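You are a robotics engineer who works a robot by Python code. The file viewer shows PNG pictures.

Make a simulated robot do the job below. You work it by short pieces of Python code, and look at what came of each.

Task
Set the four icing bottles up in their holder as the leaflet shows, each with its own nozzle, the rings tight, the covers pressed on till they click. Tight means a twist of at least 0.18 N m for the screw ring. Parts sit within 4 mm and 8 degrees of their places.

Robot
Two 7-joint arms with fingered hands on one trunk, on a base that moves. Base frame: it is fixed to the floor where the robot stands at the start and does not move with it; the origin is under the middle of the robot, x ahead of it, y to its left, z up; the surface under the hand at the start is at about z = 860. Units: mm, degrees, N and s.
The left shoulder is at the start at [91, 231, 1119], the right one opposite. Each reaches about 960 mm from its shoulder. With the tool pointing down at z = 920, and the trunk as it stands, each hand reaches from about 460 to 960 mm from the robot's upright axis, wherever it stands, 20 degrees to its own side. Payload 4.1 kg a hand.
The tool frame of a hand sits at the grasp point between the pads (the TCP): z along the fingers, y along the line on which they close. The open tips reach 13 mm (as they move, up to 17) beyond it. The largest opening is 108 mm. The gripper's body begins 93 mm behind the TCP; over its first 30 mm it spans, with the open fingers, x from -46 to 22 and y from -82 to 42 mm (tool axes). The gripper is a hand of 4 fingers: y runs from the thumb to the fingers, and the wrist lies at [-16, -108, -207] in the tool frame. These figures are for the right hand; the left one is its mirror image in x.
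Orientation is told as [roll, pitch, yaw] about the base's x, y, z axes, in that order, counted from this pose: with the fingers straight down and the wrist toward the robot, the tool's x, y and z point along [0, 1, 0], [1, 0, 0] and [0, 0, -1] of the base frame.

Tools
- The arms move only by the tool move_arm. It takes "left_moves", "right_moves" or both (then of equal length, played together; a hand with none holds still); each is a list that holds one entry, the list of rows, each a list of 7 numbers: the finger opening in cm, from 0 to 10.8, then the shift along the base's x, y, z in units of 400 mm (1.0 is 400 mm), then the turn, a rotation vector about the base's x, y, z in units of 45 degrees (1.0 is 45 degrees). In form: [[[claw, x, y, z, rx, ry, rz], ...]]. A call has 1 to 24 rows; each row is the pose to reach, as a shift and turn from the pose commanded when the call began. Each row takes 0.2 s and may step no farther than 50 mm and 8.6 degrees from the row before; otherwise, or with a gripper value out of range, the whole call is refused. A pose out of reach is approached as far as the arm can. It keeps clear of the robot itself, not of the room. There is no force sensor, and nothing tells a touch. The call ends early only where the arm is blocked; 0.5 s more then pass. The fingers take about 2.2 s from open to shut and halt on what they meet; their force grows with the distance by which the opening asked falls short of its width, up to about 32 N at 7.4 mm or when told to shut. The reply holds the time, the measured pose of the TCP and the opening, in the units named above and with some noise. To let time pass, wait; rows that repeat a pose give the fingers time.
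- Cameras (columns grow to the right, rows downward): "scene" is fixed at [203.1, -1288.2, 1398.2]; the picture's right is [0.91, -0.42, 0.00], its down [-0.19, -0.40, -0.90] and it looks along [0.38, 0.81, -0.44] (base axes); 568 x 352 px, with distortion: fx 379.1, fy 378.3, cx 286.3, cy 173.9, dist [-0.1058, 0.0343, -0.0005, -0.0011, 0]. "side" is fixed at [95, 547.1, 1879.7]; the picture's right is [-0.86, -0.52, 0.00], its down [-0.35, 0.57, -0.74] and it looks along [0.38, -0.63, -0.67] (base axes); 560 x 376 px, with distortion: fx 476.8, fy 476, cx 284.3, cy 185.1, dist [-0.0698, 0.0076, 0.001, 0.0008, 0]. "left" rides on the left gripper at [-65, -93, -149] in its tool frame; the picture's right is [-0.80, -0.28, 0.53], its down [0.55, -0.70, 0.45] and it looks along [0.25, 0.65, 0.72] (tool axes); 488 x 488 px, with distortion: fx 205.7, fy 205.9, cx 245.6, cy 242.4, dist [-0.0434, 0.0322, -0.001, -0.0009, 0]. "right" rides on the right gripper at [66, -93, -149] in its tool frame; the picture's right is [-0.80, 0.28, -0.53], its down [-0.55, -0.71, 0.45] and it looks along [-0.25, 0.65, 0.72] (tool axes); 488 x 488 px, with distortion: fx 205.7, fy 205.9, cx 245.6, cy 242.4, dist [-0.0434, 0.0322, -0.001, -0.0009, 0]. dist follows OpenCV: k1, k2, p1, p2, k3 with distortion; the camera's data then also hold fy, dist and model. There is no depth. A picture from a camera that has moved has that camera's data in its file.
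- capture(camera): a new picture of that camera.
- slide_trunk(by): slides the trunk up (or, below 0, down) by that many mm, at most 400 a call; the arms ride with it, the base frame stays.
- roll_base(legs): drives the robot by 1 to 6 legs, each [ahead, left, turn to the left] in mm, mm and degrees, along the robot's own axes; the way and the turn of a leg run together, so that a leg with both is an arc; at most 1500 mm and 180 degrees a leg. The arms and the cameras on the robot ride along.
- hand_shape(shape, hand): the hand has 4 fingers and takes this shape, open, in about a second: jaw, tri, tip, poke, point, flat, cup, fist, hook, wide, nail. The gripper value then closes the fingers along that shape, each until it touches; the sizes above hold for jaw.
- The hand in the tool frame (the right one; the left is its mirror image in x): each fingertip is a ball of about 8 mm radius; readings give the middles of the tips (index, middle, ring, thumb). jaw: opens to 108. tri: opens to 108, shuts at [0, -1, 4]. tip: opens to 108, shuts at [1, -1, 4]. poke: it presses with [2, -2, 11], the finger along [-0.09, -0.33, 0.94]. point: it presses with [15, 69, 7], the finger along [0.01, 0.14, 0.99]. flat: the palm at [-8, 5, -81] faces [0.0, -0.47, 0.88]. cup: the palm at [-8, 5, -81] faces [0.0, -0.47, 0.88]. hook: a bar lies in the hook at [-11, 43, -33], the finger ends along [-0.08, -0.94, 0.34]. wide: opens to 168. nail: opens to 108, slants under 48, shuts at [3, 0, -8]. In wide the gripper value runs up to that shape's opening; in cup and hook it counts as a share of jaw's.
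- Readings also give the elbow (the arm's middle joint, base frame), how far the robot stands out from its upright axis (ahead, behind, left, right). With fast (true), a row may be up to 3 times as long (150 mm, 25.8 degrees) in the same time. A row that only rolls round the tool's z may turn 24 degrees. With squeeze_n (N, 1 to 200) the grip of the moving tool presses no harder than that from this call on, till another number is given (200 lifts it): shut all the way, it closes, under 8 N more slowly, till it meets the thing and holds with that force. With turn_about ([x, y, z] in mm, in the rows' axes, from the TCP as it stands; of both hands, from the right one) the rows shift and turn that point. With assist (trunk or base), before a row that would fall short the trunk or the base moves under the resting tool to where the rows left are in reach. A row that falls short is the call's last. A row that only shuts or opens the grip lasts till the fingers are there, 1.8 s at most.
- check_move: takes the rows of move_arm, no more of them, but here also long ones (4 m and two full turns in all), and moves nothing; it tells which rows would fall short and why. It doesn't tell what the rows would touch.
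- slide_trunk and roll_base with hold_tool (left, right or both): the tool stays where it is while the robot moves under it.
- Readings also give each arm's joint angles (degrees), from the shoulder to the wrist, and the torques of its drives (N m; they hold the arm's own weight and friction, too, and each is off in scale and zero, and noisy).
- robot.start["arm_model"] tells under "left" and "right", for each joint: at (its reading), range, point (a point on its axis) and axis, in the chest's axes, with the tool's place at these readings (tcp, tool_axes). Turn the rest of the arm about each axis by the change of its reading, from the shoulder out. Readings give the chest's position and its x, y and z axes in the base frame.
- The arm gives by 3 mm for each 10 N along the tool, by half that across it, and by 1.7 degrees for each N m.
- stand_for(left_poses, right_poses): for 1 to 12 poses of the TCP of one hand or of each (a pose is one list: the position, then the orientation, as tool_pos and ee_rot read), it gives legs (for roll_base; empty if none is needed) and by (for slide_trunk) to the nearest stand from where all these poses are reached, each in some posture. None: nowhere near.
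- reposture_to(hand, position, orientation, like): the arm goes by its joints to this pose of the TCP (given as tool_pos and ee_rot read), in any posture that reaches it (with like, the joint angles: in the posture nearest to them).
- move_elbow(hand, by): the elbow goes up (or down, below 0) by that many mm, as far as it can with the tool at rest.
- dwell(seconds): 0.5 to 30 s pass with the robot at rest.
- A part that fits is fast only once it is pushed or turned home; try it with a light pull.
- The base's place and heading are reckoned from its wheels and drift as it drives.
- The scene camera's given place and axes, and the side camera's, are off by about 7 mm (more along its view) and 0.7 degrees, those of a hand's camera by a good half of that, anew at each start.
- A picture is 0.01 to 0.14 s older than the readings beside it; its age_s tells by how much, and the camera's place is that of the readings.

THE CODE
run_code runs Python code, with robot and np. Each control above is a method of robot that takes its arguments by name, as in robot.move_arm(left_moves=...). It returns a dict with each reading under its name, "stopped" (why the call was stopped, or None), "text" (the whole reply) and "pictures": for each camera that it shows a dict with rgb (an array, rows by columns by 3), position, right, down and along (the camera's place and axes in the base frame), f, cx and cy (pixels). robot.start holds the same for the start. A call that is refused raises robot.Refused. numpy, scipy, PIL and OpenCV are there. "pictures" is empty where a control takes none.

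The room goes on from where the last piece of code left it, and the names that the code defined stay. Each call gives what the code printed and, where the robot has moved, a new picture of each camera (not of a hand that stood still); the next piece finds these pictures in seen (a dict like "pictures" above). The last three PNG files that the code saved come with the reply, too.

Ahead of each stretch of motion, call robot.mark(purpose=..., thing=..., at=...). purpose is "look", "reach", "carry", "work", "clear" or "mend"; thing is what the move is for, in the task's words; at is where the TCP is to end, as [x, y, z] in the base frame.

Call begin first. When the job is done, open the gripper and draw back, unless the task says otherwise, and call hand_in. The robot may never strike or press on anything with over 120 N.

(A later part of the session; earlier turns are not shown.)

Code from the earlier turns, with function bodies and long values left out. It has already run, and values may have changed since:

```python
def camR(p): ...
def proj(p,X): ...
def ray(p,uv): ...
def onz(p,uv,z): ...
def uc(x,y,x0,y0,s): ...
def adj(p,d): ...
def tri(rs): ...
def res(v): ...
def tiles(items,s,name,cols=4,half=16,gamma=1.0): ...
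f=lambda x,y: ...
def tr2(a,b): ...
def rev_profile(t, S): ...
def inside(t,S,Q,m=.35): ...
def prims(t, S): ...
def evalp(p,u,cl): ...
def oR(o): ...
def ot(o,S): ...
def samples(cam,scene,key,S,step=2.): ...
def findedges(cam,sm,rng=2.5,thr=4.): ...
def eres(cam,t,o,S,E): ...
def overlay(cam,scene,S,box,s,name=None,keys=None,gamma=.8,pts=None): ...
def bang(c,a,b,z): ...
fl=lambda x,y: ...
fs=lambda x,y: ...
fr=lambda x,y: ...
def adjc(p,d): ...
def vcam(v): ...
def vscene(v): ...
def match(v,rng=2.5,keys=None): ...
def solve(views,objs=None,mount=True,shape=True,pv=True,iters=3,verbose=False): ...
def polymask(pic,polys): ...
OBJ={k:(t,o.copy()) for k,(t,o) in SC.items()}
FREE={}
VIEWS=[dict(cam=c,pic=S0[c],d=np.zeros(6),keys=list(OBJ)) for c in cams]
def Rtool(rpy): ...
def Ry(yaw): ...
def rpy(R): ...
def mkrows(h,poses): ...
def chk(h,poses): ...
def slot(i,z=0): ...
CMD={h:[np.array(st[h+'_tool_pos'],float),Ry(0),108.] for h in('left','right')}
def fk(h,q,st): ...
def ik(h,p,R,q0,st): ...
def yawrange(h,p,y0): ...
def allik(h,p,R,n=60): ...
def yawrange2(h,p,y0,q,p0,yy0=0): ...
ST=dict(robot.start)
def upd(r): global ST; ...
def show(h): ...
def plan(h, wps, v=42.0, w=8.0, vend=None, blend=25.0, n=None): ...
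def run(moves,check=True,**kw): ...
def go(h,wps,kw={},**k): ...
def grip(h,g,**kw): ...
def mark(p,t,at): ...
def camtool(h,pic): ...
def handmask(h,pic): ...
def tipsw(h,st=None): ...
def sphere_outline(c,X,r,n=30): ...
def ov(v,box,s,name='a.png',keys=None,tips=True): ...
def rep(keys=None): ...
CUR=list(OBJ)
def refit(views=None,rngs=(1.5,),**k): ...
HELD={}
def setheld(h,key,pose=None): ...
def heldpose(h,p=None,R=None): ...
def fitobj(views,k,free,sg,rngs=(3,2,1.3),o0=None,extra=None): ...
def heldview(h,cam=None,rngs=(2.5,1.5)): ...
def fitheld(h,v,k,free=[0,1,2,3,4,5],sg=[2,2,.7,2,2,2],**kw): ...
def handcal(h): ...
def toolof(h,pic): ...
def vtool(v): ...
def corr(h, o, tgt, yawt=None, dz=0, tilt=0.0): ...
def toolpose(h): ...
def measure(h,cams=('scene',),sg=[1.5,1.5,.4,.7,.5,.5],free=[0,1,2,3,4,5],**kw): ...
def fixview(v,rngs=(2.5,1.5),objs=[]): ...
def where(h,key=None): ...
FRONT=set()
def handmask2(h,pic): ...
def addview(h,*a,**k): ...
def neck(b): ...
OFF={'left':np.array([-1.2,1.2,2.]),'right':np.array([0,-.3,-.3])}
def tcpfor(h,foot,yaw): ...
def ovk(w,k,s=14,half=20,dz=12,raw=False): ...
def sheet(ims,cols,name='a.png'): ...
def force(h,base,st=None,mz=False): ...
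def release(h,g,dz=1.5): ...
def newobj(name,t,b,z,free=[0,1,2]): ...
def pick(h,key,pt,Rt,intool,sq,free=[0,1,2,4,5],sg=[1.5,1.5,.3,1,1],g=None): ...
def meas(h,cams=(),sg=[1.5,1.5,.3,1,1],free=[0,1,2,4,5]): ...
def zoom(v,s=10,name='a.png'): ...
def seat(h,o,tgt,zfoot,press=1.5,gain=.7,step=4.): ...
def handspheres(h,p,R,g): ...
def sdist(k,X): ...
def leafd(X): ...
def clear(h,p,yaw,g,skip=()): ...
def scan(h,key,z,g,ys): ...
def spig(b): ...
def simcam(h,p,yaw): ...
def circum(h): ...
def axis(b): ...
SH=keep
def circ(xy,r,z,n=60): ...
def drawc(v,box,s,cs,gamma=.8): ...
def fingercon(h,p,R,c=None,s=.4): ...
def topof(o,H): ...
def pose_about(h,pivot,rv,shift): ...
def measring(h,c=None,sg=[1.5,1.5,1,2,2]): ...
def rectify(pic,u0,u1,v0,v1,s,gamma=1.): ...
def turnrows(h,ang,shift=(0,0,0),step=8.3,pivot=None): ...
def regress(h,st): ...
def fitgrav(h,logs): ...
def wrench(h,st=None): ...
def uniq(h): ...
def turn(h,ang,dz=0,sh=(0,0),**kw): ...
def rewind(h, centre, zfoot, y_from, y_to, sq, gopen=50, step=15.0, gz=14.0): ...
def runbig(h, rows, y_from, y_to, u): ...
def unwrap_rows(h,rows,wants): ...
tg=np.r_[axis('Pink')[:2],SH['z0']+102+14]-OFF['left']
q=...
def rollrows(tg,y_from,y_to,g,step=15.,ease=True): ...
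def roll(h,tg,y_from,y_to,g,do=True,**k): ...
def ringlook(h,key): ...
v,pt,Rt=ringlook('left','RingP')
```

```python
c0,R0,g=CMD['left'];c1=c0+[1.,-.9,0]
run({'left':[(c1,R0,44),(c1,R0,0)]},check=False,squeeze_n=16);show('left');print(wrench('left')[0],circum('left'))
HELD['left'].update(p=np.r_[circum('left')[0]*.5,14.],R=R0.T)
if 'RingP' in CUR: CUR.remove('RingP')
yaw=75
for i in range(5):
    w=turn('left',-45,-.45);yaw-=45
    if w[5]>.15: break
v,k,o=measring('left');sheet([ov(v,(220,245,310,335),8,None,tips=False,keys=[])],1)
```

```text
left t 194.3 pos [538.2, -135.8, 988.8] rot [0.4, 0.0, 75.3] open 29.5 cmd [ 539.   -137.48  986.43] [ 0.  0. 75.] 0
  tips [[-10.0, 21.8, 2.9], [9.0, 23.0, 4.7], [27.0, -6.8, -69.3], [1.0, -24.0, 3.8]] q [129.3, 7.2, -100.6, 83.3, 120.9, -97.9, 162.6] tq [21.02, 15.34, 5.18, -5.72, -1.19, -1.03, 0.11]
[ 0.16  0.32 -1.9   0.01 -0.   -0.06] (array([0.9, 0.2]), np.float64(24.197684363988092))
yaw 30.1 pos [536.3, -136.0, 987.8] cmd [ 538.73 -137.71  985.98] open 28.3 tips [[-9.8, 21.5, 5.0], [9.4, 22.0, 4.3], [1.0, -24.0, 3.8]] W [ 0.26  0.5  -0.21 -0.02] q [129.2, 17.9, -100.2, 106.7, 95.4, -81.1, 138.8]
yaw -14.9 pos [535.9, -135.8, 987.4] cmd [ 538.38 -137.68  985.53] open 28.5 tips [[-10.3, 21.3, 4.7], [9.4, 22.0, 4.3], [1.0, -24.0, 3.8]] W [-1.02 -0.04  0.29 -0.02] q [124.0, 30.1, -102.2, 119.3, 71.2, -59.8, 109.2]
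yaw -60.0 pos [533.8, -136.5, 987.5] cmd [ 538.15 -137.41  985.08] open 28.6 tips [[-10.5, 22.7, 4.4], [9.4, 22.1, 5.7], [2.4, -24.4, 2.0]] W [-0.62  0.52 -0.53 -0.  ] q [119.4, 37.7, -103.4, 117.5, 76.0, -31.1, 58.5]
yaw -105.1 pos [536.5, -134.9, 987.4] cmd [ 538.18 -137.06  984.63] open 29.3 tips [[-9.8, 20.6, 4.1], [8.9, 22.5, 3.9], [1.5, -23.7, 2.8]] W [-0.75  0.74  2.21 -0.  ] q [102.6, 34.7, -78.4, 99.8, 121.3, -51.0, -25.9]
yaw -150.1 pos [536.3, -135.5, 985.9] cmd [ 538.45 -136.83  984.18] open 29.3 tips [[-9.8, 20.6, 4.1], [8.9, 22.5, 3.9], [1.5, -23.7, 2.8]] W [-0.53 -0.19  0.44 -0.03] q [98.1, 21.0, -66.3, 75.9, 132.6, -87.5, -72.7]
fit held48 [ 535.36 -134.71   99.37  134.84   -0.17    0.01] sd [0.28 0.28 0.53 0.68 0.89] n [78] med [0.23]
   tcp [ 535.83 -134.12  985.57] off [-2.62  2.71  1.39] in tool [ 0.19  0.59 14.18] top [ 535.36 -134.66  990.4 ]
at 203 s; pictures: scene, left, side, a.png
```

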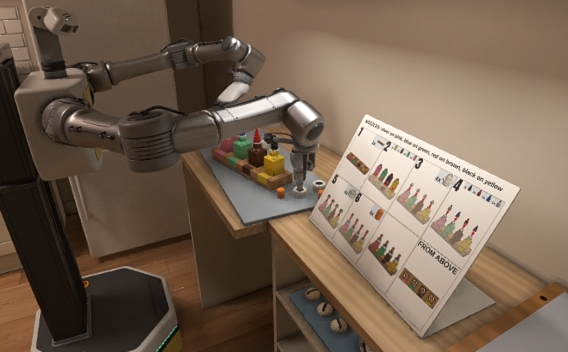

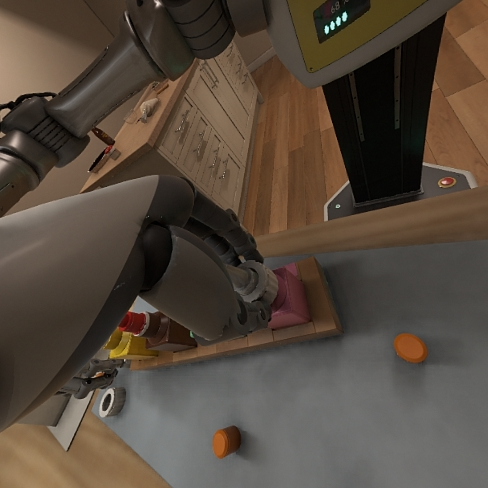

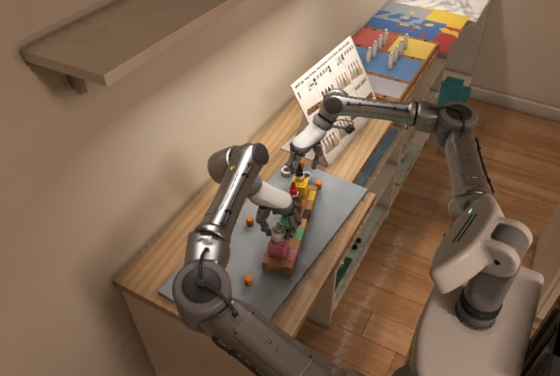

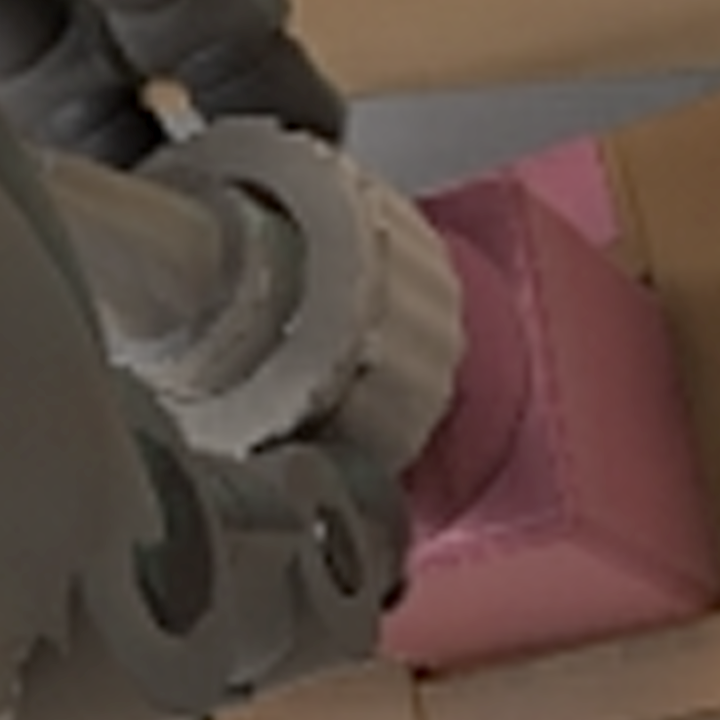

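```python
w=turn('left',-45,-.7);yaw-=45
v,k,o=measring('left')
def botfit(v,b,extra=()):
    oo=OBJ[b][1].copy();vv=[v]+[addview(c,keys=CUR+[k],store=False) for c in extra];fitobj(vv,b,[0,1,2,3],[1,1,2,4],rngs=(2,1.3));OBJ[b][1][:]=oo
botfit(v,'Pink')
def regrip(h,b,zf,y_from,y_to,sq,mid=-90,corr=(0,0)):
    c0,R0,g=CMD[h];run({h:[(c0,R0,50)]},check=False)
    tg=np.r_[axis(b)[:2]+corr,SH['z0']+zf+14]-OFF[h]
    if not roll(h,tg,y_from,y_to,50):
        assert roll(h,tg,y_from,mid,50);assert roll(h,tg,mid,y_to,50)
    key='Ring'+b[0];OBJ[key]=('ring',np.r_[axis(b)[:2],zf,0,0,0]);FRONT.add(key);CUR.append(key)
    v,pt,Rt=ringlook(h,key);CUR.remove(key)
    d=(axis(b)*.5+.5*ot(OBJ[key][1],SH)-Rt@[0,.5,0]-pt)*[.7,.7,0];c0,R0,g=CMD[h]
    run({h:[(c0+d,R0,44),(c0+d,R0,0)]},check=False,squeeze_n=sq);print(wrench(h)[0],circum(h))
    HELD[h].update(p=np.r_[circum(h)[0]*.5,14.],R=R0.T);return v
if w[5]<.15:
    v=regrip('left','Pink',98.8,-195,75,16);yaw=75;sheet([ov(v,(220,245,310,335),8,None,tips=False)],1)
```

```text
yaw 164.9 pos [537.3, -135.2, 985.8] cmd [ 538.65 -137.26  983.48] open 28.4 tips [[-11.0, 22.2, 4.2], [8.9, 23.3, 5.0], [1.0, -22.9, 3.3]] W [-1.03  1.34 -0.35 -0.  ] q [104.9, 7.6, -70.8, 57.4, 133.3, -114.0, -114.7]
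fit held49 [ 536.04 -134.5    99.24   89.95    0.28    0.3 ] sd [0.36 0.19 0.53 0.67 0.86] n [74] med [0.24]
   tcp [ 537.13 -134.65  985.71] off [-1.53  2.62  2.23] in tool [ 0.07  0.92 14.45] top [ 536.14 -134.59  990.27]
fit Pink [ 537.3  -134.82   11.3    15.65    0.      0.  ] sd [0.3  0.29 0.71 0.93] n [75] med [0.27]
left hand would fall short: row 11, 12, 13, 14, 15, 16, 17, 18, 19 (row 11: the arm would meet the robot's body; short by 0.0 mm and 6.0 degrees; another posture of the arm reaches the last pose; with assist the robot looks for a place from which the
fit RingP [ 536.92 -135.    100.98    0.      0.      0.  ] sd [0.13 0.38 0.64] n [108] med [0.29]
tcp [ 535.96 -134.09  984.89] ring in tool [-1.19 -0.55 11.88]
[-1.19 -1.17  0.56  0.01 -0.01  0.03] (array([-0.92,  0.05]), np.float64(24.252446416092976))
at 215 s; pictures: scene, left, side, a.png
```

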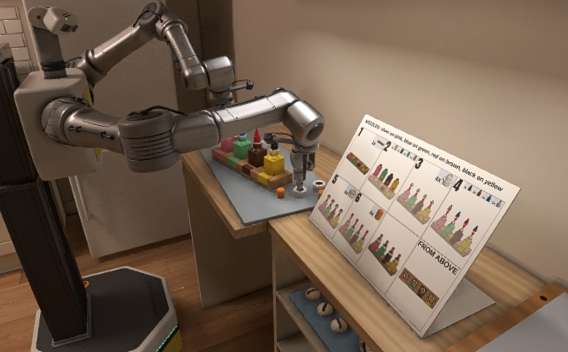

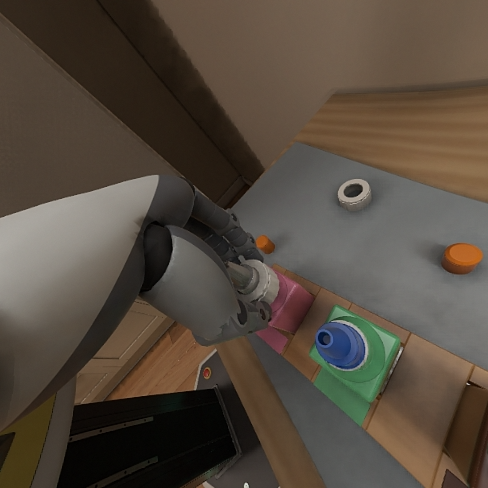

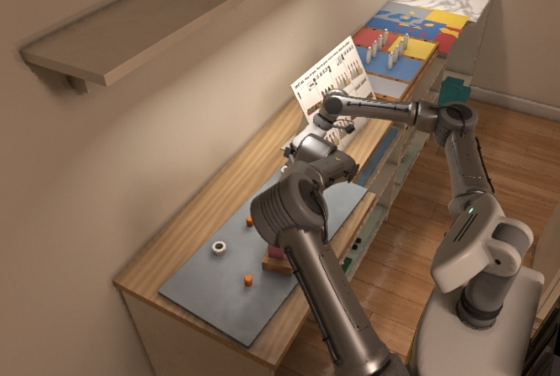

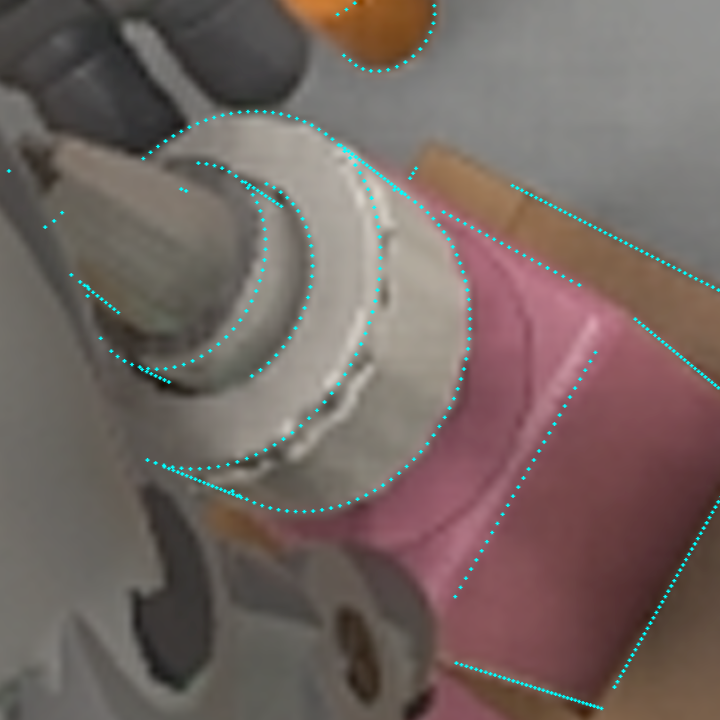

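```python
TOT={'Pink':516}
def sweep(h,b,y,y_end,chunk=54,pitch=3.2,thr=.13):
    while y>y_end+1:
        a=min(chunk,y-y_end);w=turn(h,-a,-pitch*a/360);y-=a;TOT[b]+=a
        if w[5]>thr: break
    print('total',TOT[b],'yaw',y);return y,w
yaw,w=sweep('left','Pink',75,-195)
v,k,o=measring('left');sheet([ov(v,(220,245,310,335),8,None,tips=False,keys=[])],1)
```

```text
yaw 21.1 pos [535.9, -135.1, 985.5] cmd [ 538.63 -137.19  982.75] open 29.9 tips [[-10.1, 22.5, 4.6], [10.0, 21.3, 4.3], [1.3, -24.1, 2.9]] W [-0.84  0.48  1.21 -0.04] q [128.1, 20.2, -100.7, 110.7, 89.3, -77.5, 134.4]
yaw -32.8 pos [537.3, -134.8, 985.2] cmd [ 539.05 -137.21  982.27] open 29.2 tips [[-10.1, 22.5, 4.6], [9.0, 22.1, 4.4], [1.3, -24.1, 2.9]] W [-0.17  0.94 -0.29 -0.03] q [120.1, 34.2, -102.2, 120.1, 65.9, -49.6, 93.0]
yaw -87.1 pos [537.3, -136.5, 984.4] cmd [ 539.28 -137.56  981.79] open 29.1 tips [[-9.3, 22.0, 4.5], [9.0, 22.1, 4.4], [1.3, -24.1, 2.9]] W [-1.09  1.73  2.52  0.04] q [110.7, 37.5, -90.4, 108.3, 110.0, -35.9, 1.5]
yaw -140.9 pos [538.5, -136.1, 982.9] cmd [ 539.13 -137.95  981.31] open 29.0 tips [[-9.3, 22.0, 4.5], [9.0, 22.1, 4.4], [1.3, -24.1, 2.9]] W [-1.01  1.3   2.45  0.01] q [97.9, 23.5, -67.5, 79.9, 131.3, -80.8, -64.3]
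yaw 165.2 pos [536.6, -137.4, 982.6] cmd [ 538.72 -138.06  980.83] open 29.0 tips [[-9.3, 22.0, 4.5], [9.0, 22.1, 4.4], [1.3, -24.1, 2.9]] W [-0.52  1.45  5.24 -0.01] q [105.0, 7.7, -71.0, 57.8, 133.3, -113.4, -114.3]
total 786 yaw -195
fit held50 [ 535.99 -134.28   97.11   90.28    2.16    0.51] sd [0.37 0.2  0.55 0.89 1.19] n [70] med [0.28]
   tcp [ 536.23 -135.57  982.59] off [-2.49  2.5   1.76] in tool [-1.21  0.5  13.45] top [ 536.16 -135.    988.13]
at 225 s; pictures: scene, left, side, a.png
```

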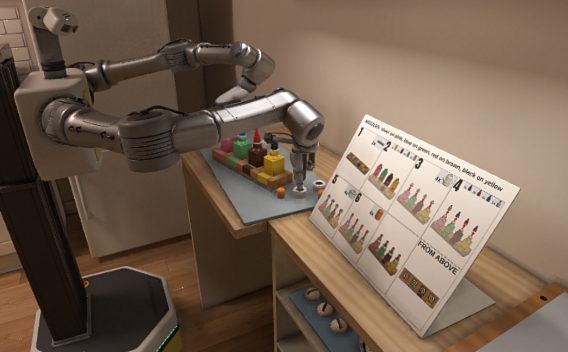

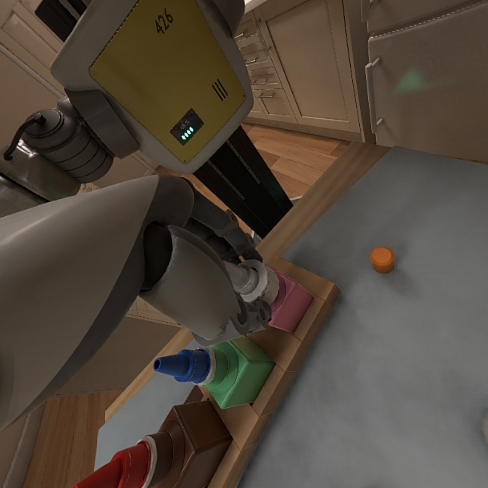

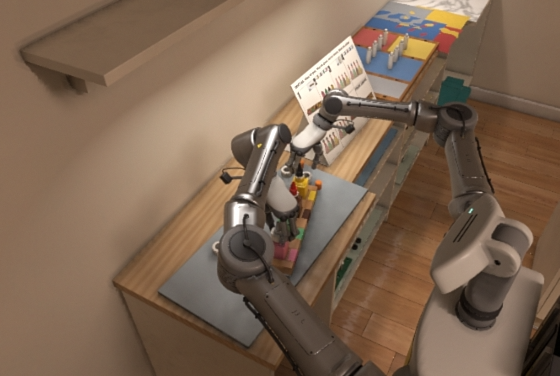

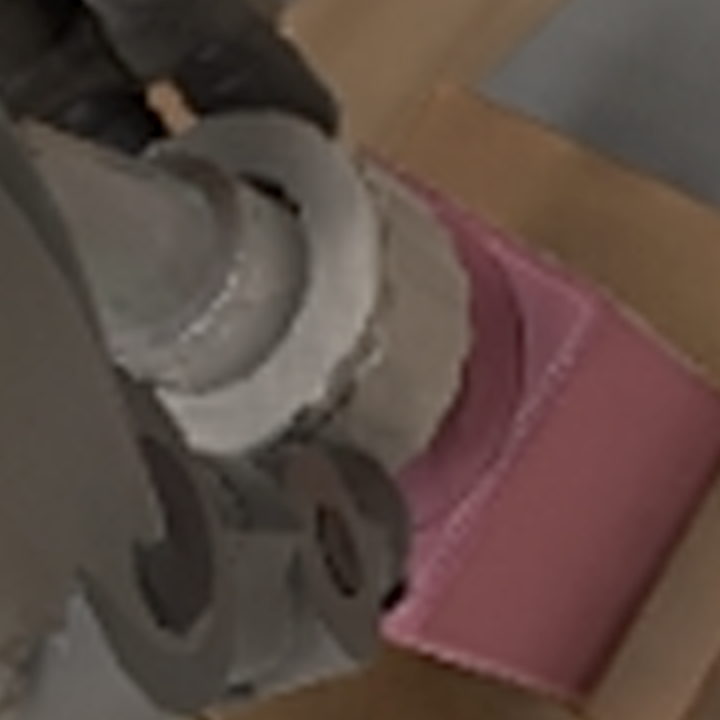

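```python
v=regrip('left','Pink',97.8,-195,75,18);a=ov(v,(220,245,310,335),7,None,tips=False)
yaw,w=sweep('left','Pink',75,-195,chunk=45,pitch=3.)
v,k,o=measring('left');sheet([a,ov(v,(220,245,310,335),7,None,tips=False,keys=[])],2)
```

```text
left hand would fall short: row 11, 12, 13, 14, 15, 16, 17, 18, 19 (row 11: the arm would meet the robot's body; short by 0.0 mm and 6.0 degrees; another posture of the arm reaches the last pose; with assist the robot looks for a place from which the
fit RingP [ 536.86 -135.82   99.11    0.      0.      0.  ] sd [0.14 0.37 0.63] n [112] med [0.3]
tcp [ 535.86 -134.28  983.89] ring in tool [-1.41 -1.22 12.75]
[ 0.39  0.58 -0.76 -0.   -0.01 -0.02] (array([-1.72,  0.05]), np.float64(24.382606977611005))
yaw 30.1 pos [537.0, -134.5, 983.7] cmd [ 538.81 -137.14  981.86] open 29.4 tips [[-10.5, 22.8, 4.4], [9.3, 21.8, 4.8], [0.8, -24.2, 2.6]] W [-0.61 -0.13 -2.05 -0.01] q [129.5, 17.6, -101.3, 107.0, 95.4, -79.9, 139.2]
yaw -15.0 pos [537.0, -134.6, 983.5] cmd [ 539.46 -137.03  981.48] open 28.1 tips [[-9.2, 22.3, 3.8], [9.2, 20.6, 3.8], [0.8, -24.2, 2.6]] W [ 0.2   0.81  0.27 -0.01] q [123.6, 30.0, -102.8, 119.7, 69.9, -59.4, 110.2]
yaw -60.0 pos [537.0, -135.9, 982.5] cmd [ 539.99 -137.42  981.11] open 29.2 tips [[-9.2, 22.3, 3.8], [9.2, 20.6, 3.8], [2.1, -23.7, 2.5]] W [ 0.46  0.    0.57 -0.02] q [119.5, 37.4, -104.7, 117.4, 74.9, -30.0, 59.6]
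yaw -105.3 pos [537.4, -134.7, 981.4] cmd [ 540.1  -138.07  980.73] open 29.2 tips [[-9.2, 22.3, 3.8], [9.2, 20.6, 3.8], [1.4, -24.0, 2.8]] W [-0.7   0.71  2.3  -0.07] q [102.7, 34.4, -79.1, 99.5, 121.4, -50.6, -26.3]
yaw -149.9 pos [538.2, -137.4, 982.0] cmd [ 539.71 -138.61  980.36] open 29.7 tips [[-9.2, 22.3, 3.8], [10.1, 20.3, 3.5], [1.4, -24.0, 2.8]] W [-0.02  0.5  -0.07 -0.02] q [97.7, 20.6, -66.3, 75.7, 132.0, -87.3, -72.4]
yaw 165.1 pos [537.8, -137.2, 981.9] cmd [ 539.06 -138.71  979.98] open 29.0 tips [[-8.2, 22.4, 4.5], [9.4, 21.5, 4.0], [1.4, -24.0, 2.8]] W [-1.3   0.43 -0.48  0.04] q [104.7, 7.7, -71.5, 58.1, 133.2, -113.0, -114.7]
total 1056 yaw -195
fit held51 [ 536.4  -133.92   95.19   90.2     1.41    0.23] sd [0.33 0.17 0.54 0.63 0.72] n [85] med [0.28]
   tcp [ 536.27 -135.64  981.17] off [-2.79  3.07  1.19] in tool [-1.71  0.26 13.94] top [ 536.48 -134.39  986.22]
at 247 s; pictures: scene, side, a.png
```

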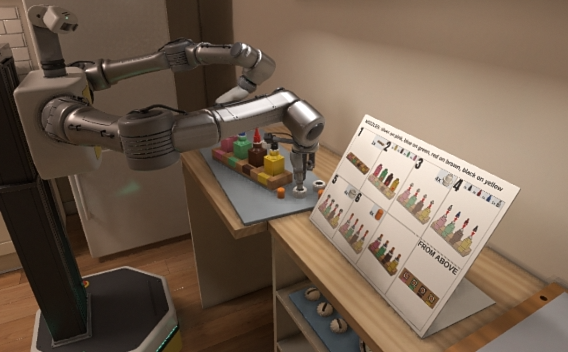

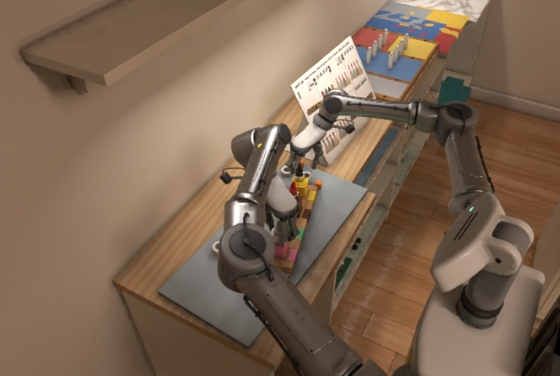

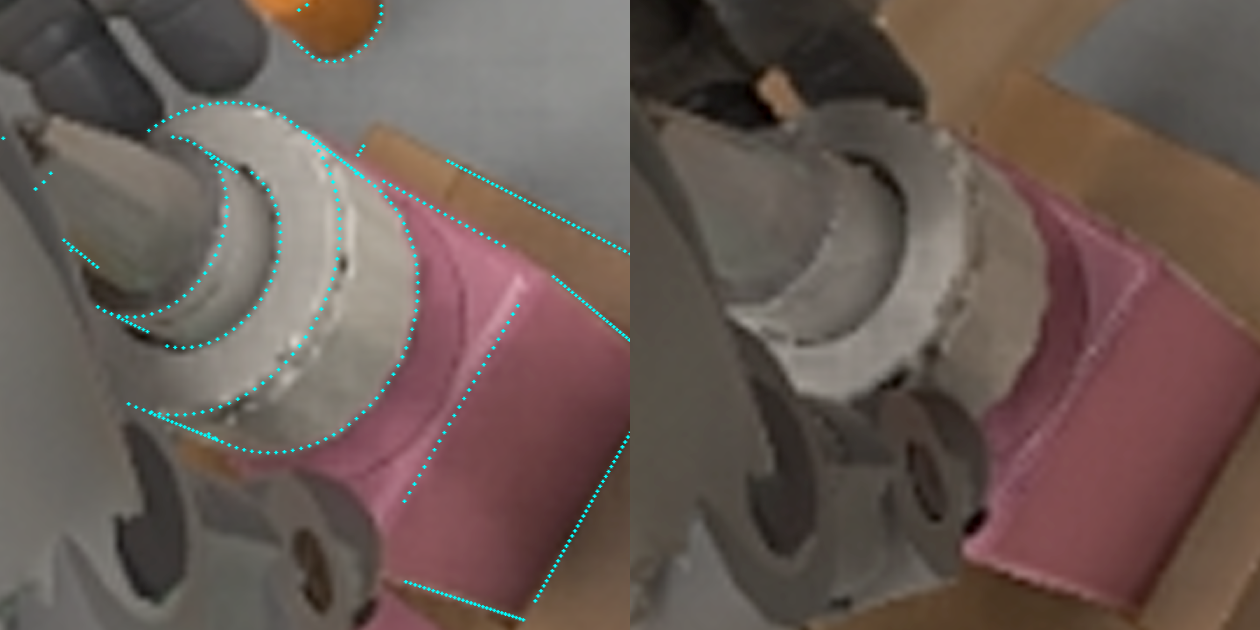

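```python
v=regrip('left','Pink',95.7,-195,-60,20);a=ov(v,(220,245,310,335),7,None,tips=False)
yaw,w=sweep('left','Pink',-60,-195,chunk=27,pitch=3.)
v,k,o=measring('left');sheet([a,ov(v,(220,245,310,335),7,None,tips=False,keys=[])],2)
```

```text
fit RingP [ 534.92 -134.42   96.12    0.      0.      0.  ] sd [0.34 0.19 0.61] n [113] med [0.35]
tcp [ 534.71 -133.01  981.03] ring in tool [-0.47  1.29 12.89]
[-0.   -0.81 -1.32 -0.01  0.   -0.06] (array([-0.55,  0.17]), np.float64(23.886398510710883))
yaw -86.9 pos [535.3, -135.4, 980.8] cmd [ 538.54 -137.54  979.91] open 29.4 tips [[-9.3, 22.4, 4.5], [9.4, 22.2, 3.9], [0.2, -23.7, 2.7]] W [ 0.19  1.14 -0.66  0.05] q [123.1, 34.7, -104.3, 106.8, 129.2, -24.8, -11.0]
yaw -113.5 pos [535.6, -135.4, 980.8] cmd [ 538.55 -137.68  979.68] open 27.5 tips [[-10.1, 22.6, 3.9], [10.3, 20.6, 3.7], [1.4, -23.4, 2.6]] W [ 2.91  0.35 -0.25  0.48] q [107.5, 32.9, -84.4, 94.3, 134.6, -51.7, -42.6]
total 1110 yaw -114
fit held52 [ 534.63 -134.71   95.19  -53.39    0.6    -0.09] sd [0.18 0.33 0.54 0.8  0.63] n [83] med [0.27]
   tcp [ 535.9  -135.06  979.98] off [-2.65  2.62  0.3 ] in tool [-1.33  0.2  12.76] top [ 534.6  -134.91  986.22]
at 255 s; pictures: scene, left, side, a.png
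```

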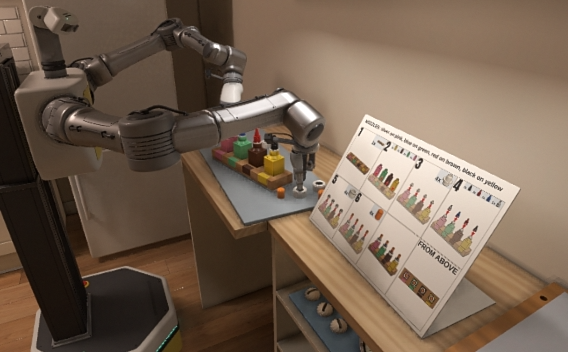

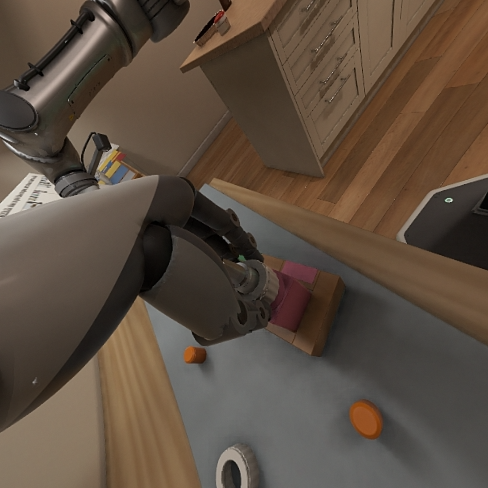

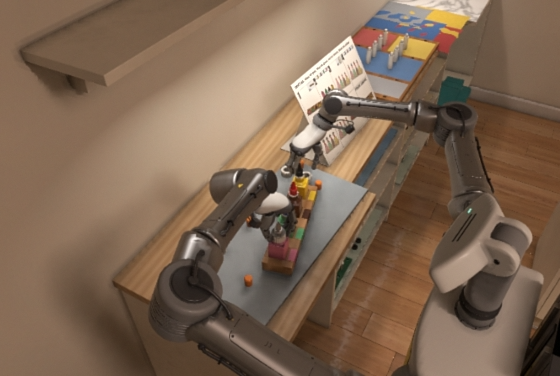

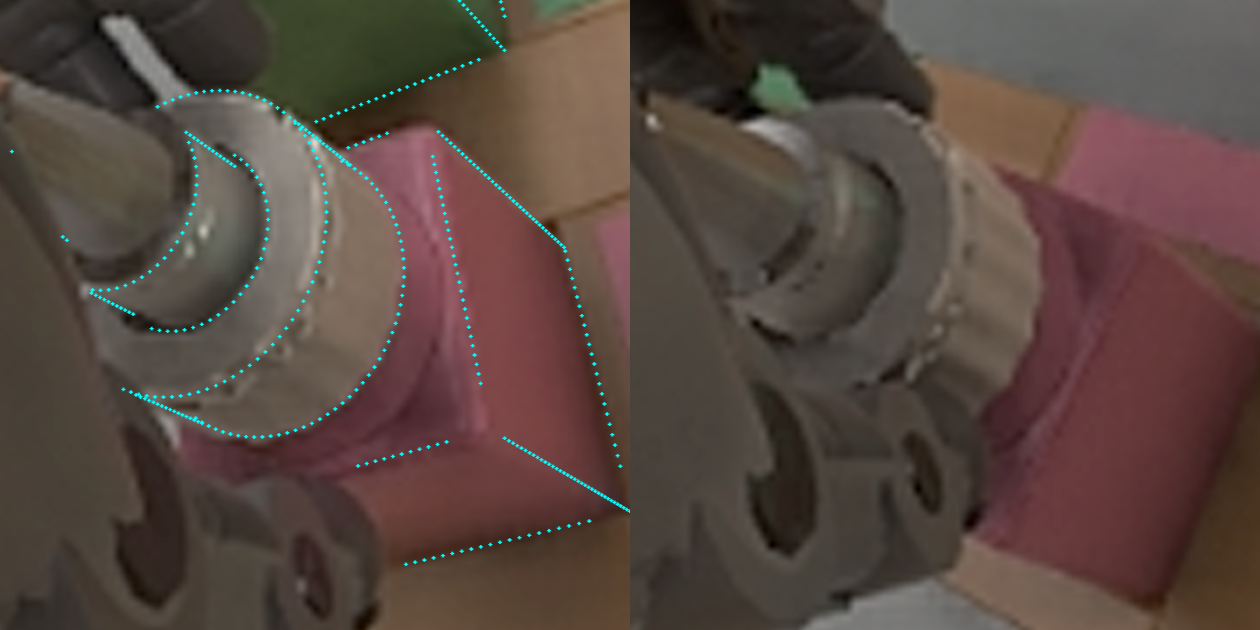

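```python
print(wrench('left')[0])
c0,R0,g=CMD['left'];run({'left':[(c0,R0,50)]},check=False);print(wrench('left')[0])
OBJ['RingP'][1][:3]=np.r_[axis('Pink')[:2],95.3];CUR.append('RingP');FREE['RingP']=[0,1,2]
o=OBJ['ringB'][1];c0=CMD['left'][0];tg=np.r_[o[:2],SH['z0']+14.7]-OFF['left']
for y in (-75,-60,-45): print(y,clear('left',tg,y,48,['ringB']))
mark('reach','screw ring for the green bottle',tg)
go('left',[(c0+[0,0,72],None,None),([tg[0]-35,tg[1]-8,1045],-70,48),(tg+[0,0,85],-60,48),(tg+[0,0,14],-60,48)],v=42,blend=15)
v,pt,Rt=where('left','ringB')
vs=addview('scene',keys=CUR,store=False,n=4);vd=addview('side',keys=CUR,store=False,n=4)
def checkfit(views,key,free,sg):
    oo=OBJ[key][1].copy();r=fitobj(views,key,free,sg,rngs=(2,1.3)).copy();OBJ[key][1][:]=oo;print('   was',oo);return r
checkfit([vs,vd],'hold',[0,1,3],[5,5,3]);checkfit([vs,vd],'Pink',[0,1,2,3],[3,3,3,5])
sheet([ov(vd,(250,160,340,280),7,None)],1)
```

```text
[ 2.91  0.35 -0.25  0.   -0.01  0.48]
[ 0.14  0.24  0.17  0.01 -0.   -0.01]
-75 (63.6, 'cov2')
-60 (68.4, 'cov2')
-45 (55.6, 'NozP')
left t 260.1 pos [693.8, -80.7, 899.6] rot [-0.1, 0.1, -59.9] open 48.2 cmd [694.81 -82.7  899.13] [  0.   0. -60.] 48.0
  tips [[-9.0, 31.6, 5.1], [9.3, 32.2, 4.1], [26.8, -8.5, -59.6], [2.3, -31.7, 3.2]] q [116.5, 28.3, -119.3, 89.5, 121.8, -16.2, 6.4] tq [26.34, 9.16, 5.76, -5.41, -0.6, 0.82, 0.06]
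ringB in tool [ 0.71  0.84 26.93] tcp [692.08 -80.62 898.96] cmd [694.81 -82.7  899.13]
fit hold [ 562.89 -248.98    0.    -73.62    0.      0.  ] sd [0.21 0.36 0.11] n [187, 194] med [0.21, 0.22]
   was [ 563.04 -248.84    0.    -73.57    0.      0.  ]
fit Pink [ 536.1  -134.18    8.59   11.93    0.      0.  ] sd [0.55 0.81 0.93 1.51] n [25, 46] med [0.43, 0.28]
   was [ 535.91 -134.84    8.     16.55    0.      0.  ]
at 260 s; pictures: scene, left, side, a.png
```

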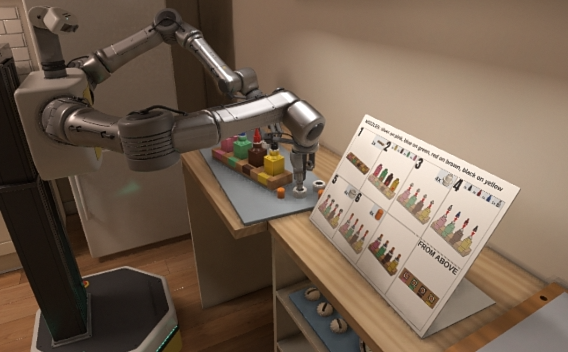

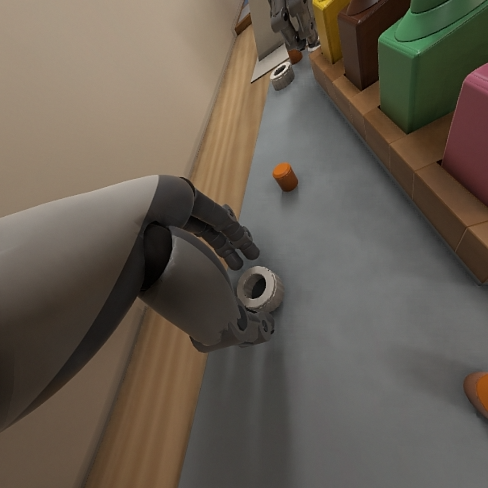

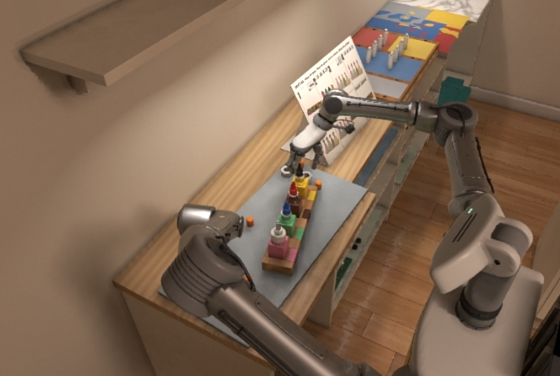

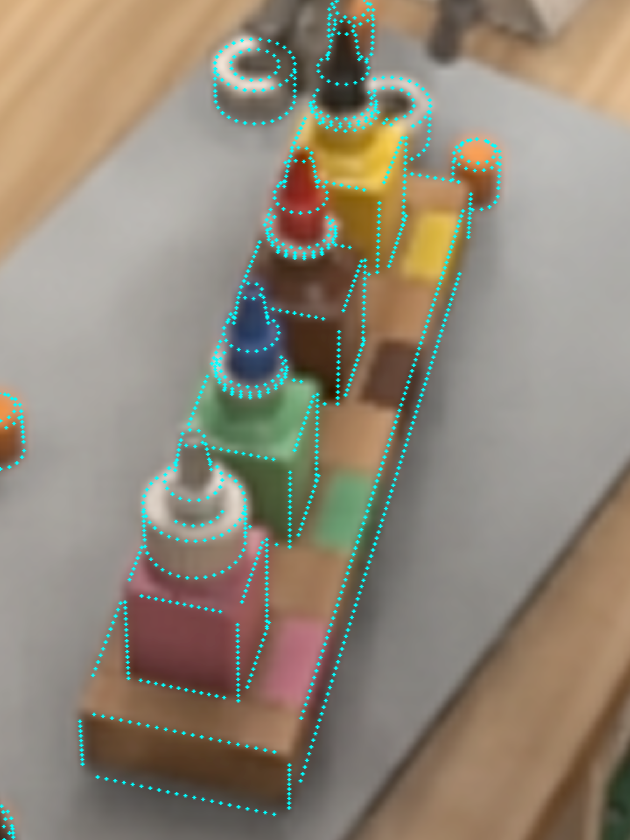

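```python
OBJ['Pink'][1][3]=12.5
vv=[w for w in VIEWS if w['cam']=='left' and 'st' in w and w['st']['time']>168 and w['st']['time']<256]
for key in('NozG','InsG','Green'): checkfit(vv[::2],key,[0,1,2] if key!='Green' else [0,1,3],[2,2,2])
v,k=pick('left','ringB',pt,Rt,[0,.3,14.8],14);zoom(v,6);print(circum('left'))
P1=np.r_[OBJ['Green'][1][:2],985]
for y0 in (85,70):
    ys=list(range(y0,-200,-15))
    rows=[([693,-81,1060],Ry(-60),0),(P1+[30,30,75],Ry(0),0),(P1+[0,0,75],Ry(y0),0)]+[(P1,Ry(y),0) for y in ys]
    r=chk('left',rows);print(y0,dict(enumerate(ys,4)),r['text'].split('\n')[0][:300])
```

```text
fit NozG [ 557.03 -209.27  109.82    0.      0.      0.  ] sd [0.02 0.02 0.07] n [156, 170, 154, 98, 85, 157, 168, 63] med [0.43, 0.39, 0.42, 0.21, 0.3, 0.72, 0.47, 0.23]
   was [ 557.32 -209.23  109.63    0.      0.      0.  ]
fit InsG [ 557.44 -208.74   98.13    0.      0.      0.  ] sd [0.03 0.04 0.15] n [60, 69, 71, 42, 28, 53, 63, 20] med [0.22, 0.18, 0.25, 0.49, 0.35, 0.58, 0.36, 0.7]
   was [ 557.1  -208.59   97.5     0.      0.      0.  ]
fit Green [ 557.57 -209.27    8.     16.36    0.      0.  ] sd [0.03 0.02 0.07] n [168, 173, 159, 117, 104, 172, 173, 67] med [0.57, 0.34, 0.51, 0.27, 0.33, 0.49, 0.47, 0.29]
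   was [ 557.71 -209.11    8.     16.23    0.      0.  ]
left t 262.2 pos [694.9, -80.2, 888.2] rot [0.0, 0.1, -59.9] open 30.7 cmd [695.7  -82.81 887.  ] [  0.   0. -60.] 0
  tips [[-10.4, 20.4, 5.1], [9.1, 21.0, 4.0], [27.7, -6.6, -62.8], [2.3, -25.5, 3.3]] q [115.8, 27.6, -120.2, 89.3, 121.1, -15.0, 6.8] tq [25.56, 9.6, 6.2, -5.38, -0.57, 0.7, 0.04]
fit held53 [691.58 -78.82   0.04   0.    -0.09   0.08] sd [0.26 0.22 0.28 0.55 0.52] n [111] med [0.24]
in tool [-0.55 -1.91 15.79] moved [-1.53  2.18]
(array([ 0.03, -1.42]), np.float64(24.18576954949234))
85 {4: 85, 5: 70, 6: 55, 7: 40, 8: 25, 9: 10, 10: -5, 11: -20, 12: -35, 13: -50, 14: -65, 15: -80, 16: -95, 17: -110, 18: -125, 19: -140, 20: -155, 21: -170, 22: -185} left hand would fall short: row 3, 4, 5, 22 (row 3: the arm would meet the robot's body; short by 10.0 mm and 19.0 degrees; no clear posture reaches the last pose from here; it does with the base 100.0 mm ahead and 0.0 to the left; it does with the tool turned by [-3.0, -30.0, 0.0] degrees about the
70 {4: 70, 5: 55, 6: 40, 7: 25, 8: 10, 9: -5, 10: -20, 11: -35, 12: -50, 13: -65, 14: -80, 15: -95, 16: -110, 17: -125, 18: -140, 19: -155, 20: -170, 21: -185} left hand would fall short: row 3, 21 (row 3: the arm would meet the robot's body; short by 4.0 mm and 7.0 degrees; no clear posture reaches the last pose from here; it does with the base 100.0 mm ahead and 0.0 to the left; it does with the tool turned by [-3.0, -30.0, 0.0] degrees about the base ax
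at 262 s; pictures: scene, left, side, a.png
```

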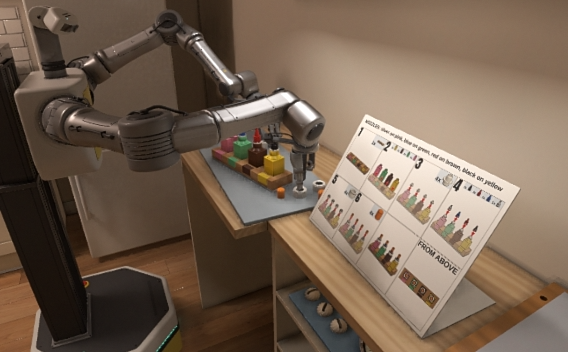

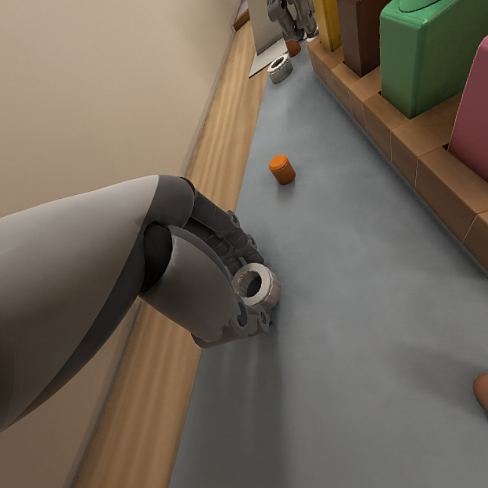

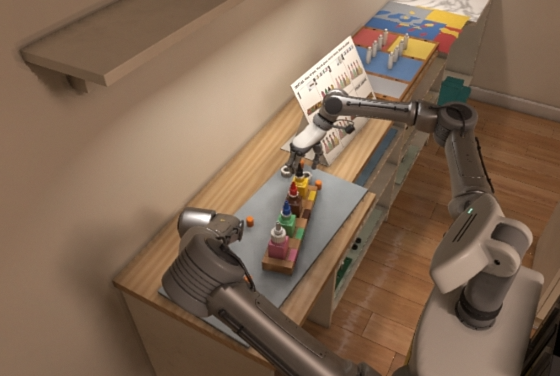

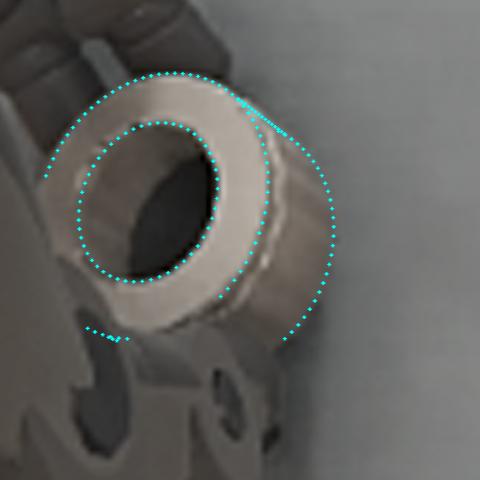

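```python
AX=np.r_[557.3,-209.1,SH['z0']];OFF['left']=np.array([-1.8,2.,1.7])
yaw=55;tg=tcpfor('left',AX+[0,0,114],yaw)
mark('carry','screw ring for the green bottle',tg-[0,0,10])
c0=CMD['left'][0]
go('left',[(c0+[0,0,70],None,None),([640,-140,1064],5,None),(tg+[0,0,60],yaw,None),(tg,None,None)],v=40,blend=12)
v,k,o=measring('left',HELD['left']['p'][:2]*.5+circum('left')[0]*.5,sg=[1.5,1.5,.4,1,1]);print(AX,wrench('left')[0]);sheet([ov(v,(220,245,320,345),7,None,tips=False)],1)
```

```text
left t 267.7 pos [558.1, -207.5, 1001.7] rot [0.1, 0.1, 55.0] open 28.2 cmd [ 559.75 -209.22 1000.12] [ 0.  0. 55.] 0.0
  tips [[-10.4, 20.4, 5.1], [9.1, 19.4, 3.9], [27.5, -3.7, -70.3], [1.8, -24.7, 2.8]] q [124.1, 1.4, -91.9, 74.6, 103.7, -101.6, 145.8] tq [20.61, 15.17, 5.81, -5.18, -1.22, -0.82, 0.0]
fit held54 [ 557.42 -209.14  113.13  115.15    0.01   -0.36] sd [0.15 0.26 0.31 0.53 0.49] n [97] med [0.23]
   tcp [ 557.64 -207.04 1000.59] off [-2.11  2.18  0.47] in tool [-1.05 -1.87 15.43] top [ 557.3  -209.14 1004.16]
[ 557.3  -209.1   872.03] [ 0.27 -0.09 -0.59  0.01 -0.02  0.04]
at 268 s; pictures: scene, left, side, a.png
```

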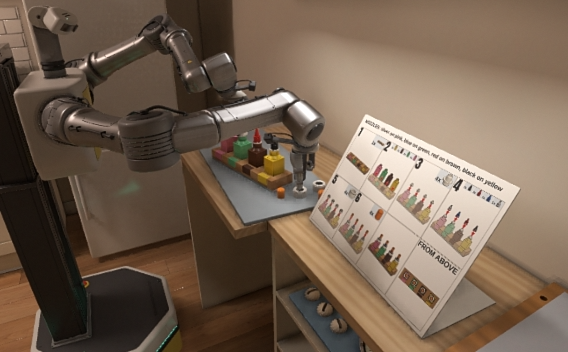

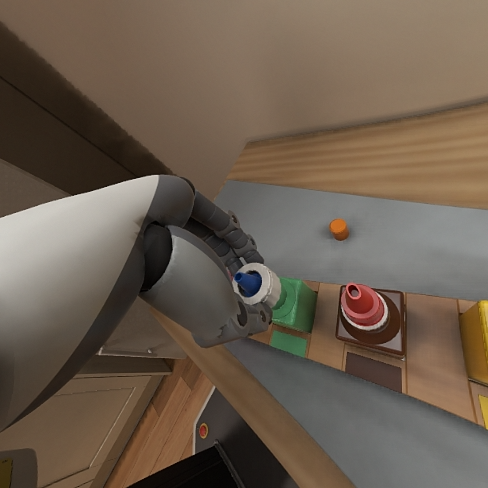

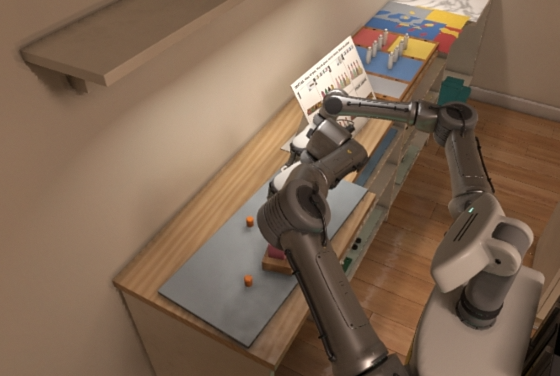

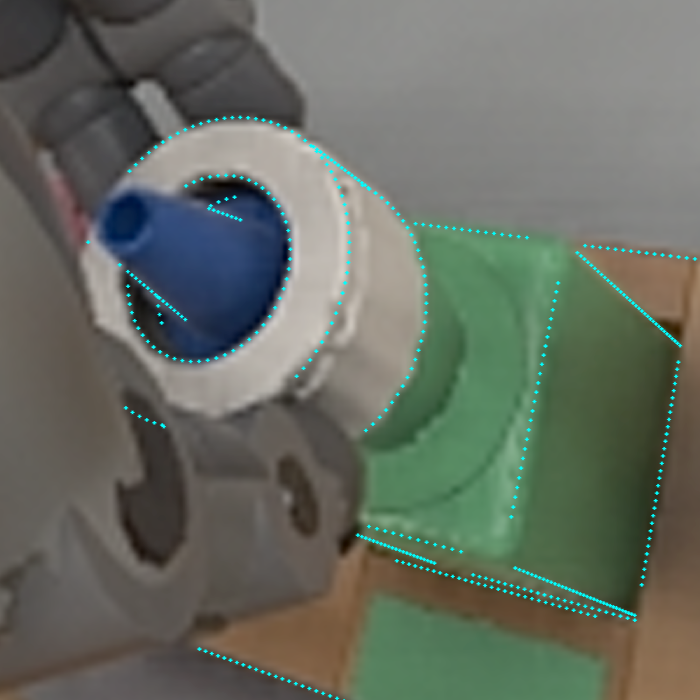

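```python
def down(h,dz,sh=(0,0),n=3):
    c0,R0,g=CMD[h];run({h:[(c0+[sh[0],sh[1],dz*u],R0,g) for u in np.interp(np.arange(1,n+1),[0,n-1,n],[0,.85,1])]},check=False)
    w=wrench(h)[0];print('down',dz,'pos',ST[h+'_tool_pos'],'cmd',CMD[h][0],'W',w[[0,1,2,5]]);return w
w=down('left',-6.5)
if w[2]<2: w=down('left',-4,n=2)
v,k,o=measring('left',sg=[1.5,1.5,.6,1.5,1.5]);sheet([ov(v,(220,245,320,345),7,None,tips=False,keys=[])],1)
```

```text
down -6.5 pos [557.9, -207.2, 998.8] cmd [ 559.75 -209.22  993.62] W [-1.13 -0.15  7.23  0.03]
fit held55 [ 557.99 -209.8   111.37  115.2    -1.92   -1.97] sd [0.16 0.28 0.39 0.59 0.51] n [99] med [0.23]
   tcp [ 557.88 -207.24  997.94] off [-1.87  1.98  4.32] in tool [-1.53 -2.05 14.54] top [ 557.34 -209.16 1002.38]
at 269 s; pictures: scene, side, a.png
```

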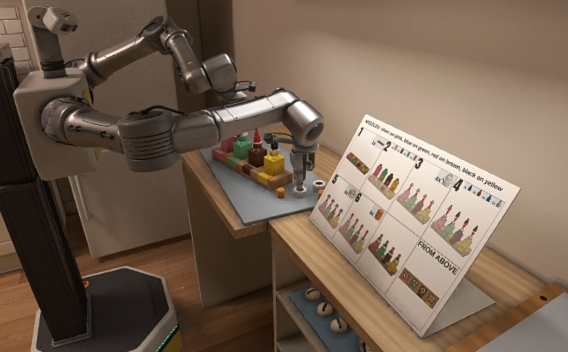

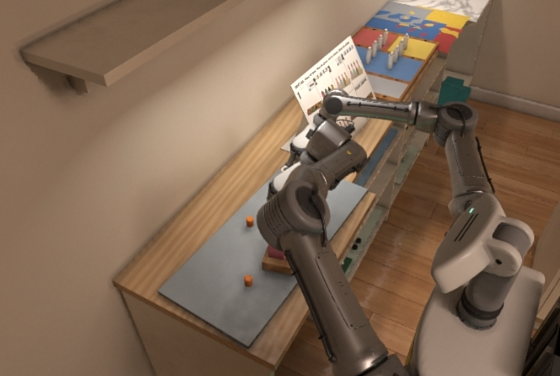

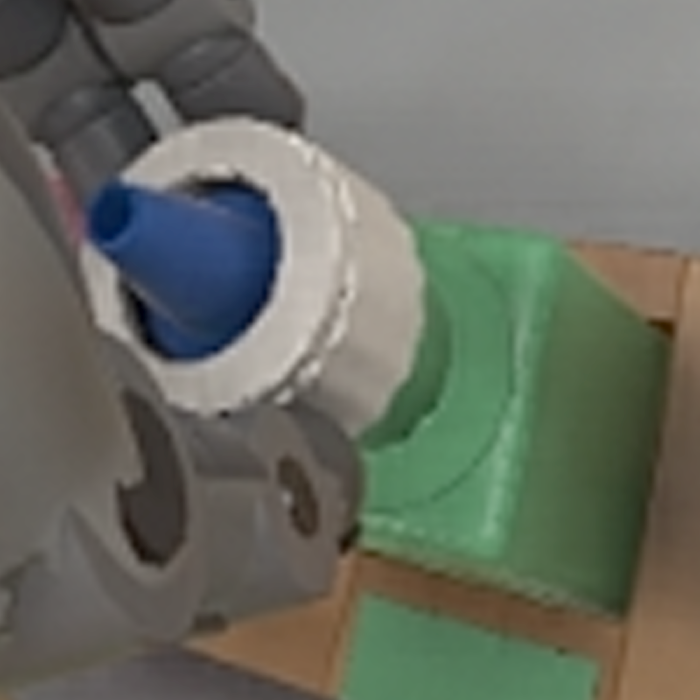

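```python
mark('work','screw ring for the green bottle',CMD['left'][0]+[0,0,-12])
c0,R0,g=CMD['left'];sh=R0@np.array([-1.1,-.4,0]);HELD['left']['p']=np.array([-.3,-1.6,15.])
rr=turnrows('left',-12,step=3.1)
run({'left':[(p_+sh*a+[0,0,z],R_,g_) for (p_,R_,g_),a,z in zip(rr,[.3,1,1,1,1],[3,3.5,2,.5,0])]});print(len(rr),wrench('left')[0])
v,k,o=measring('left',sg=[1.5,1.5,.6,1.5,1.5]);sheet([ov(v,(220,245,320,345),7,None,tips=False,keys=[])],1)
```

```text
5 [ 0.75 -0.72  6.8   0.   -0.    0.04]
fit held56 [ 557.79 -210.47  111.23  103.15   -3.67   -2.32] sd [0.18 0.26 0.38 0.58 0.54] n [97] med [0.22]
   tcp [ 557.94 -207.46  997.23] off [-2.77  2.88  3.61] in tool [-2.07 -2.18 13.97] top [ 557.03 -209.25 1002.21]
at 270 s; pictures: scene, left, side, a.png
```

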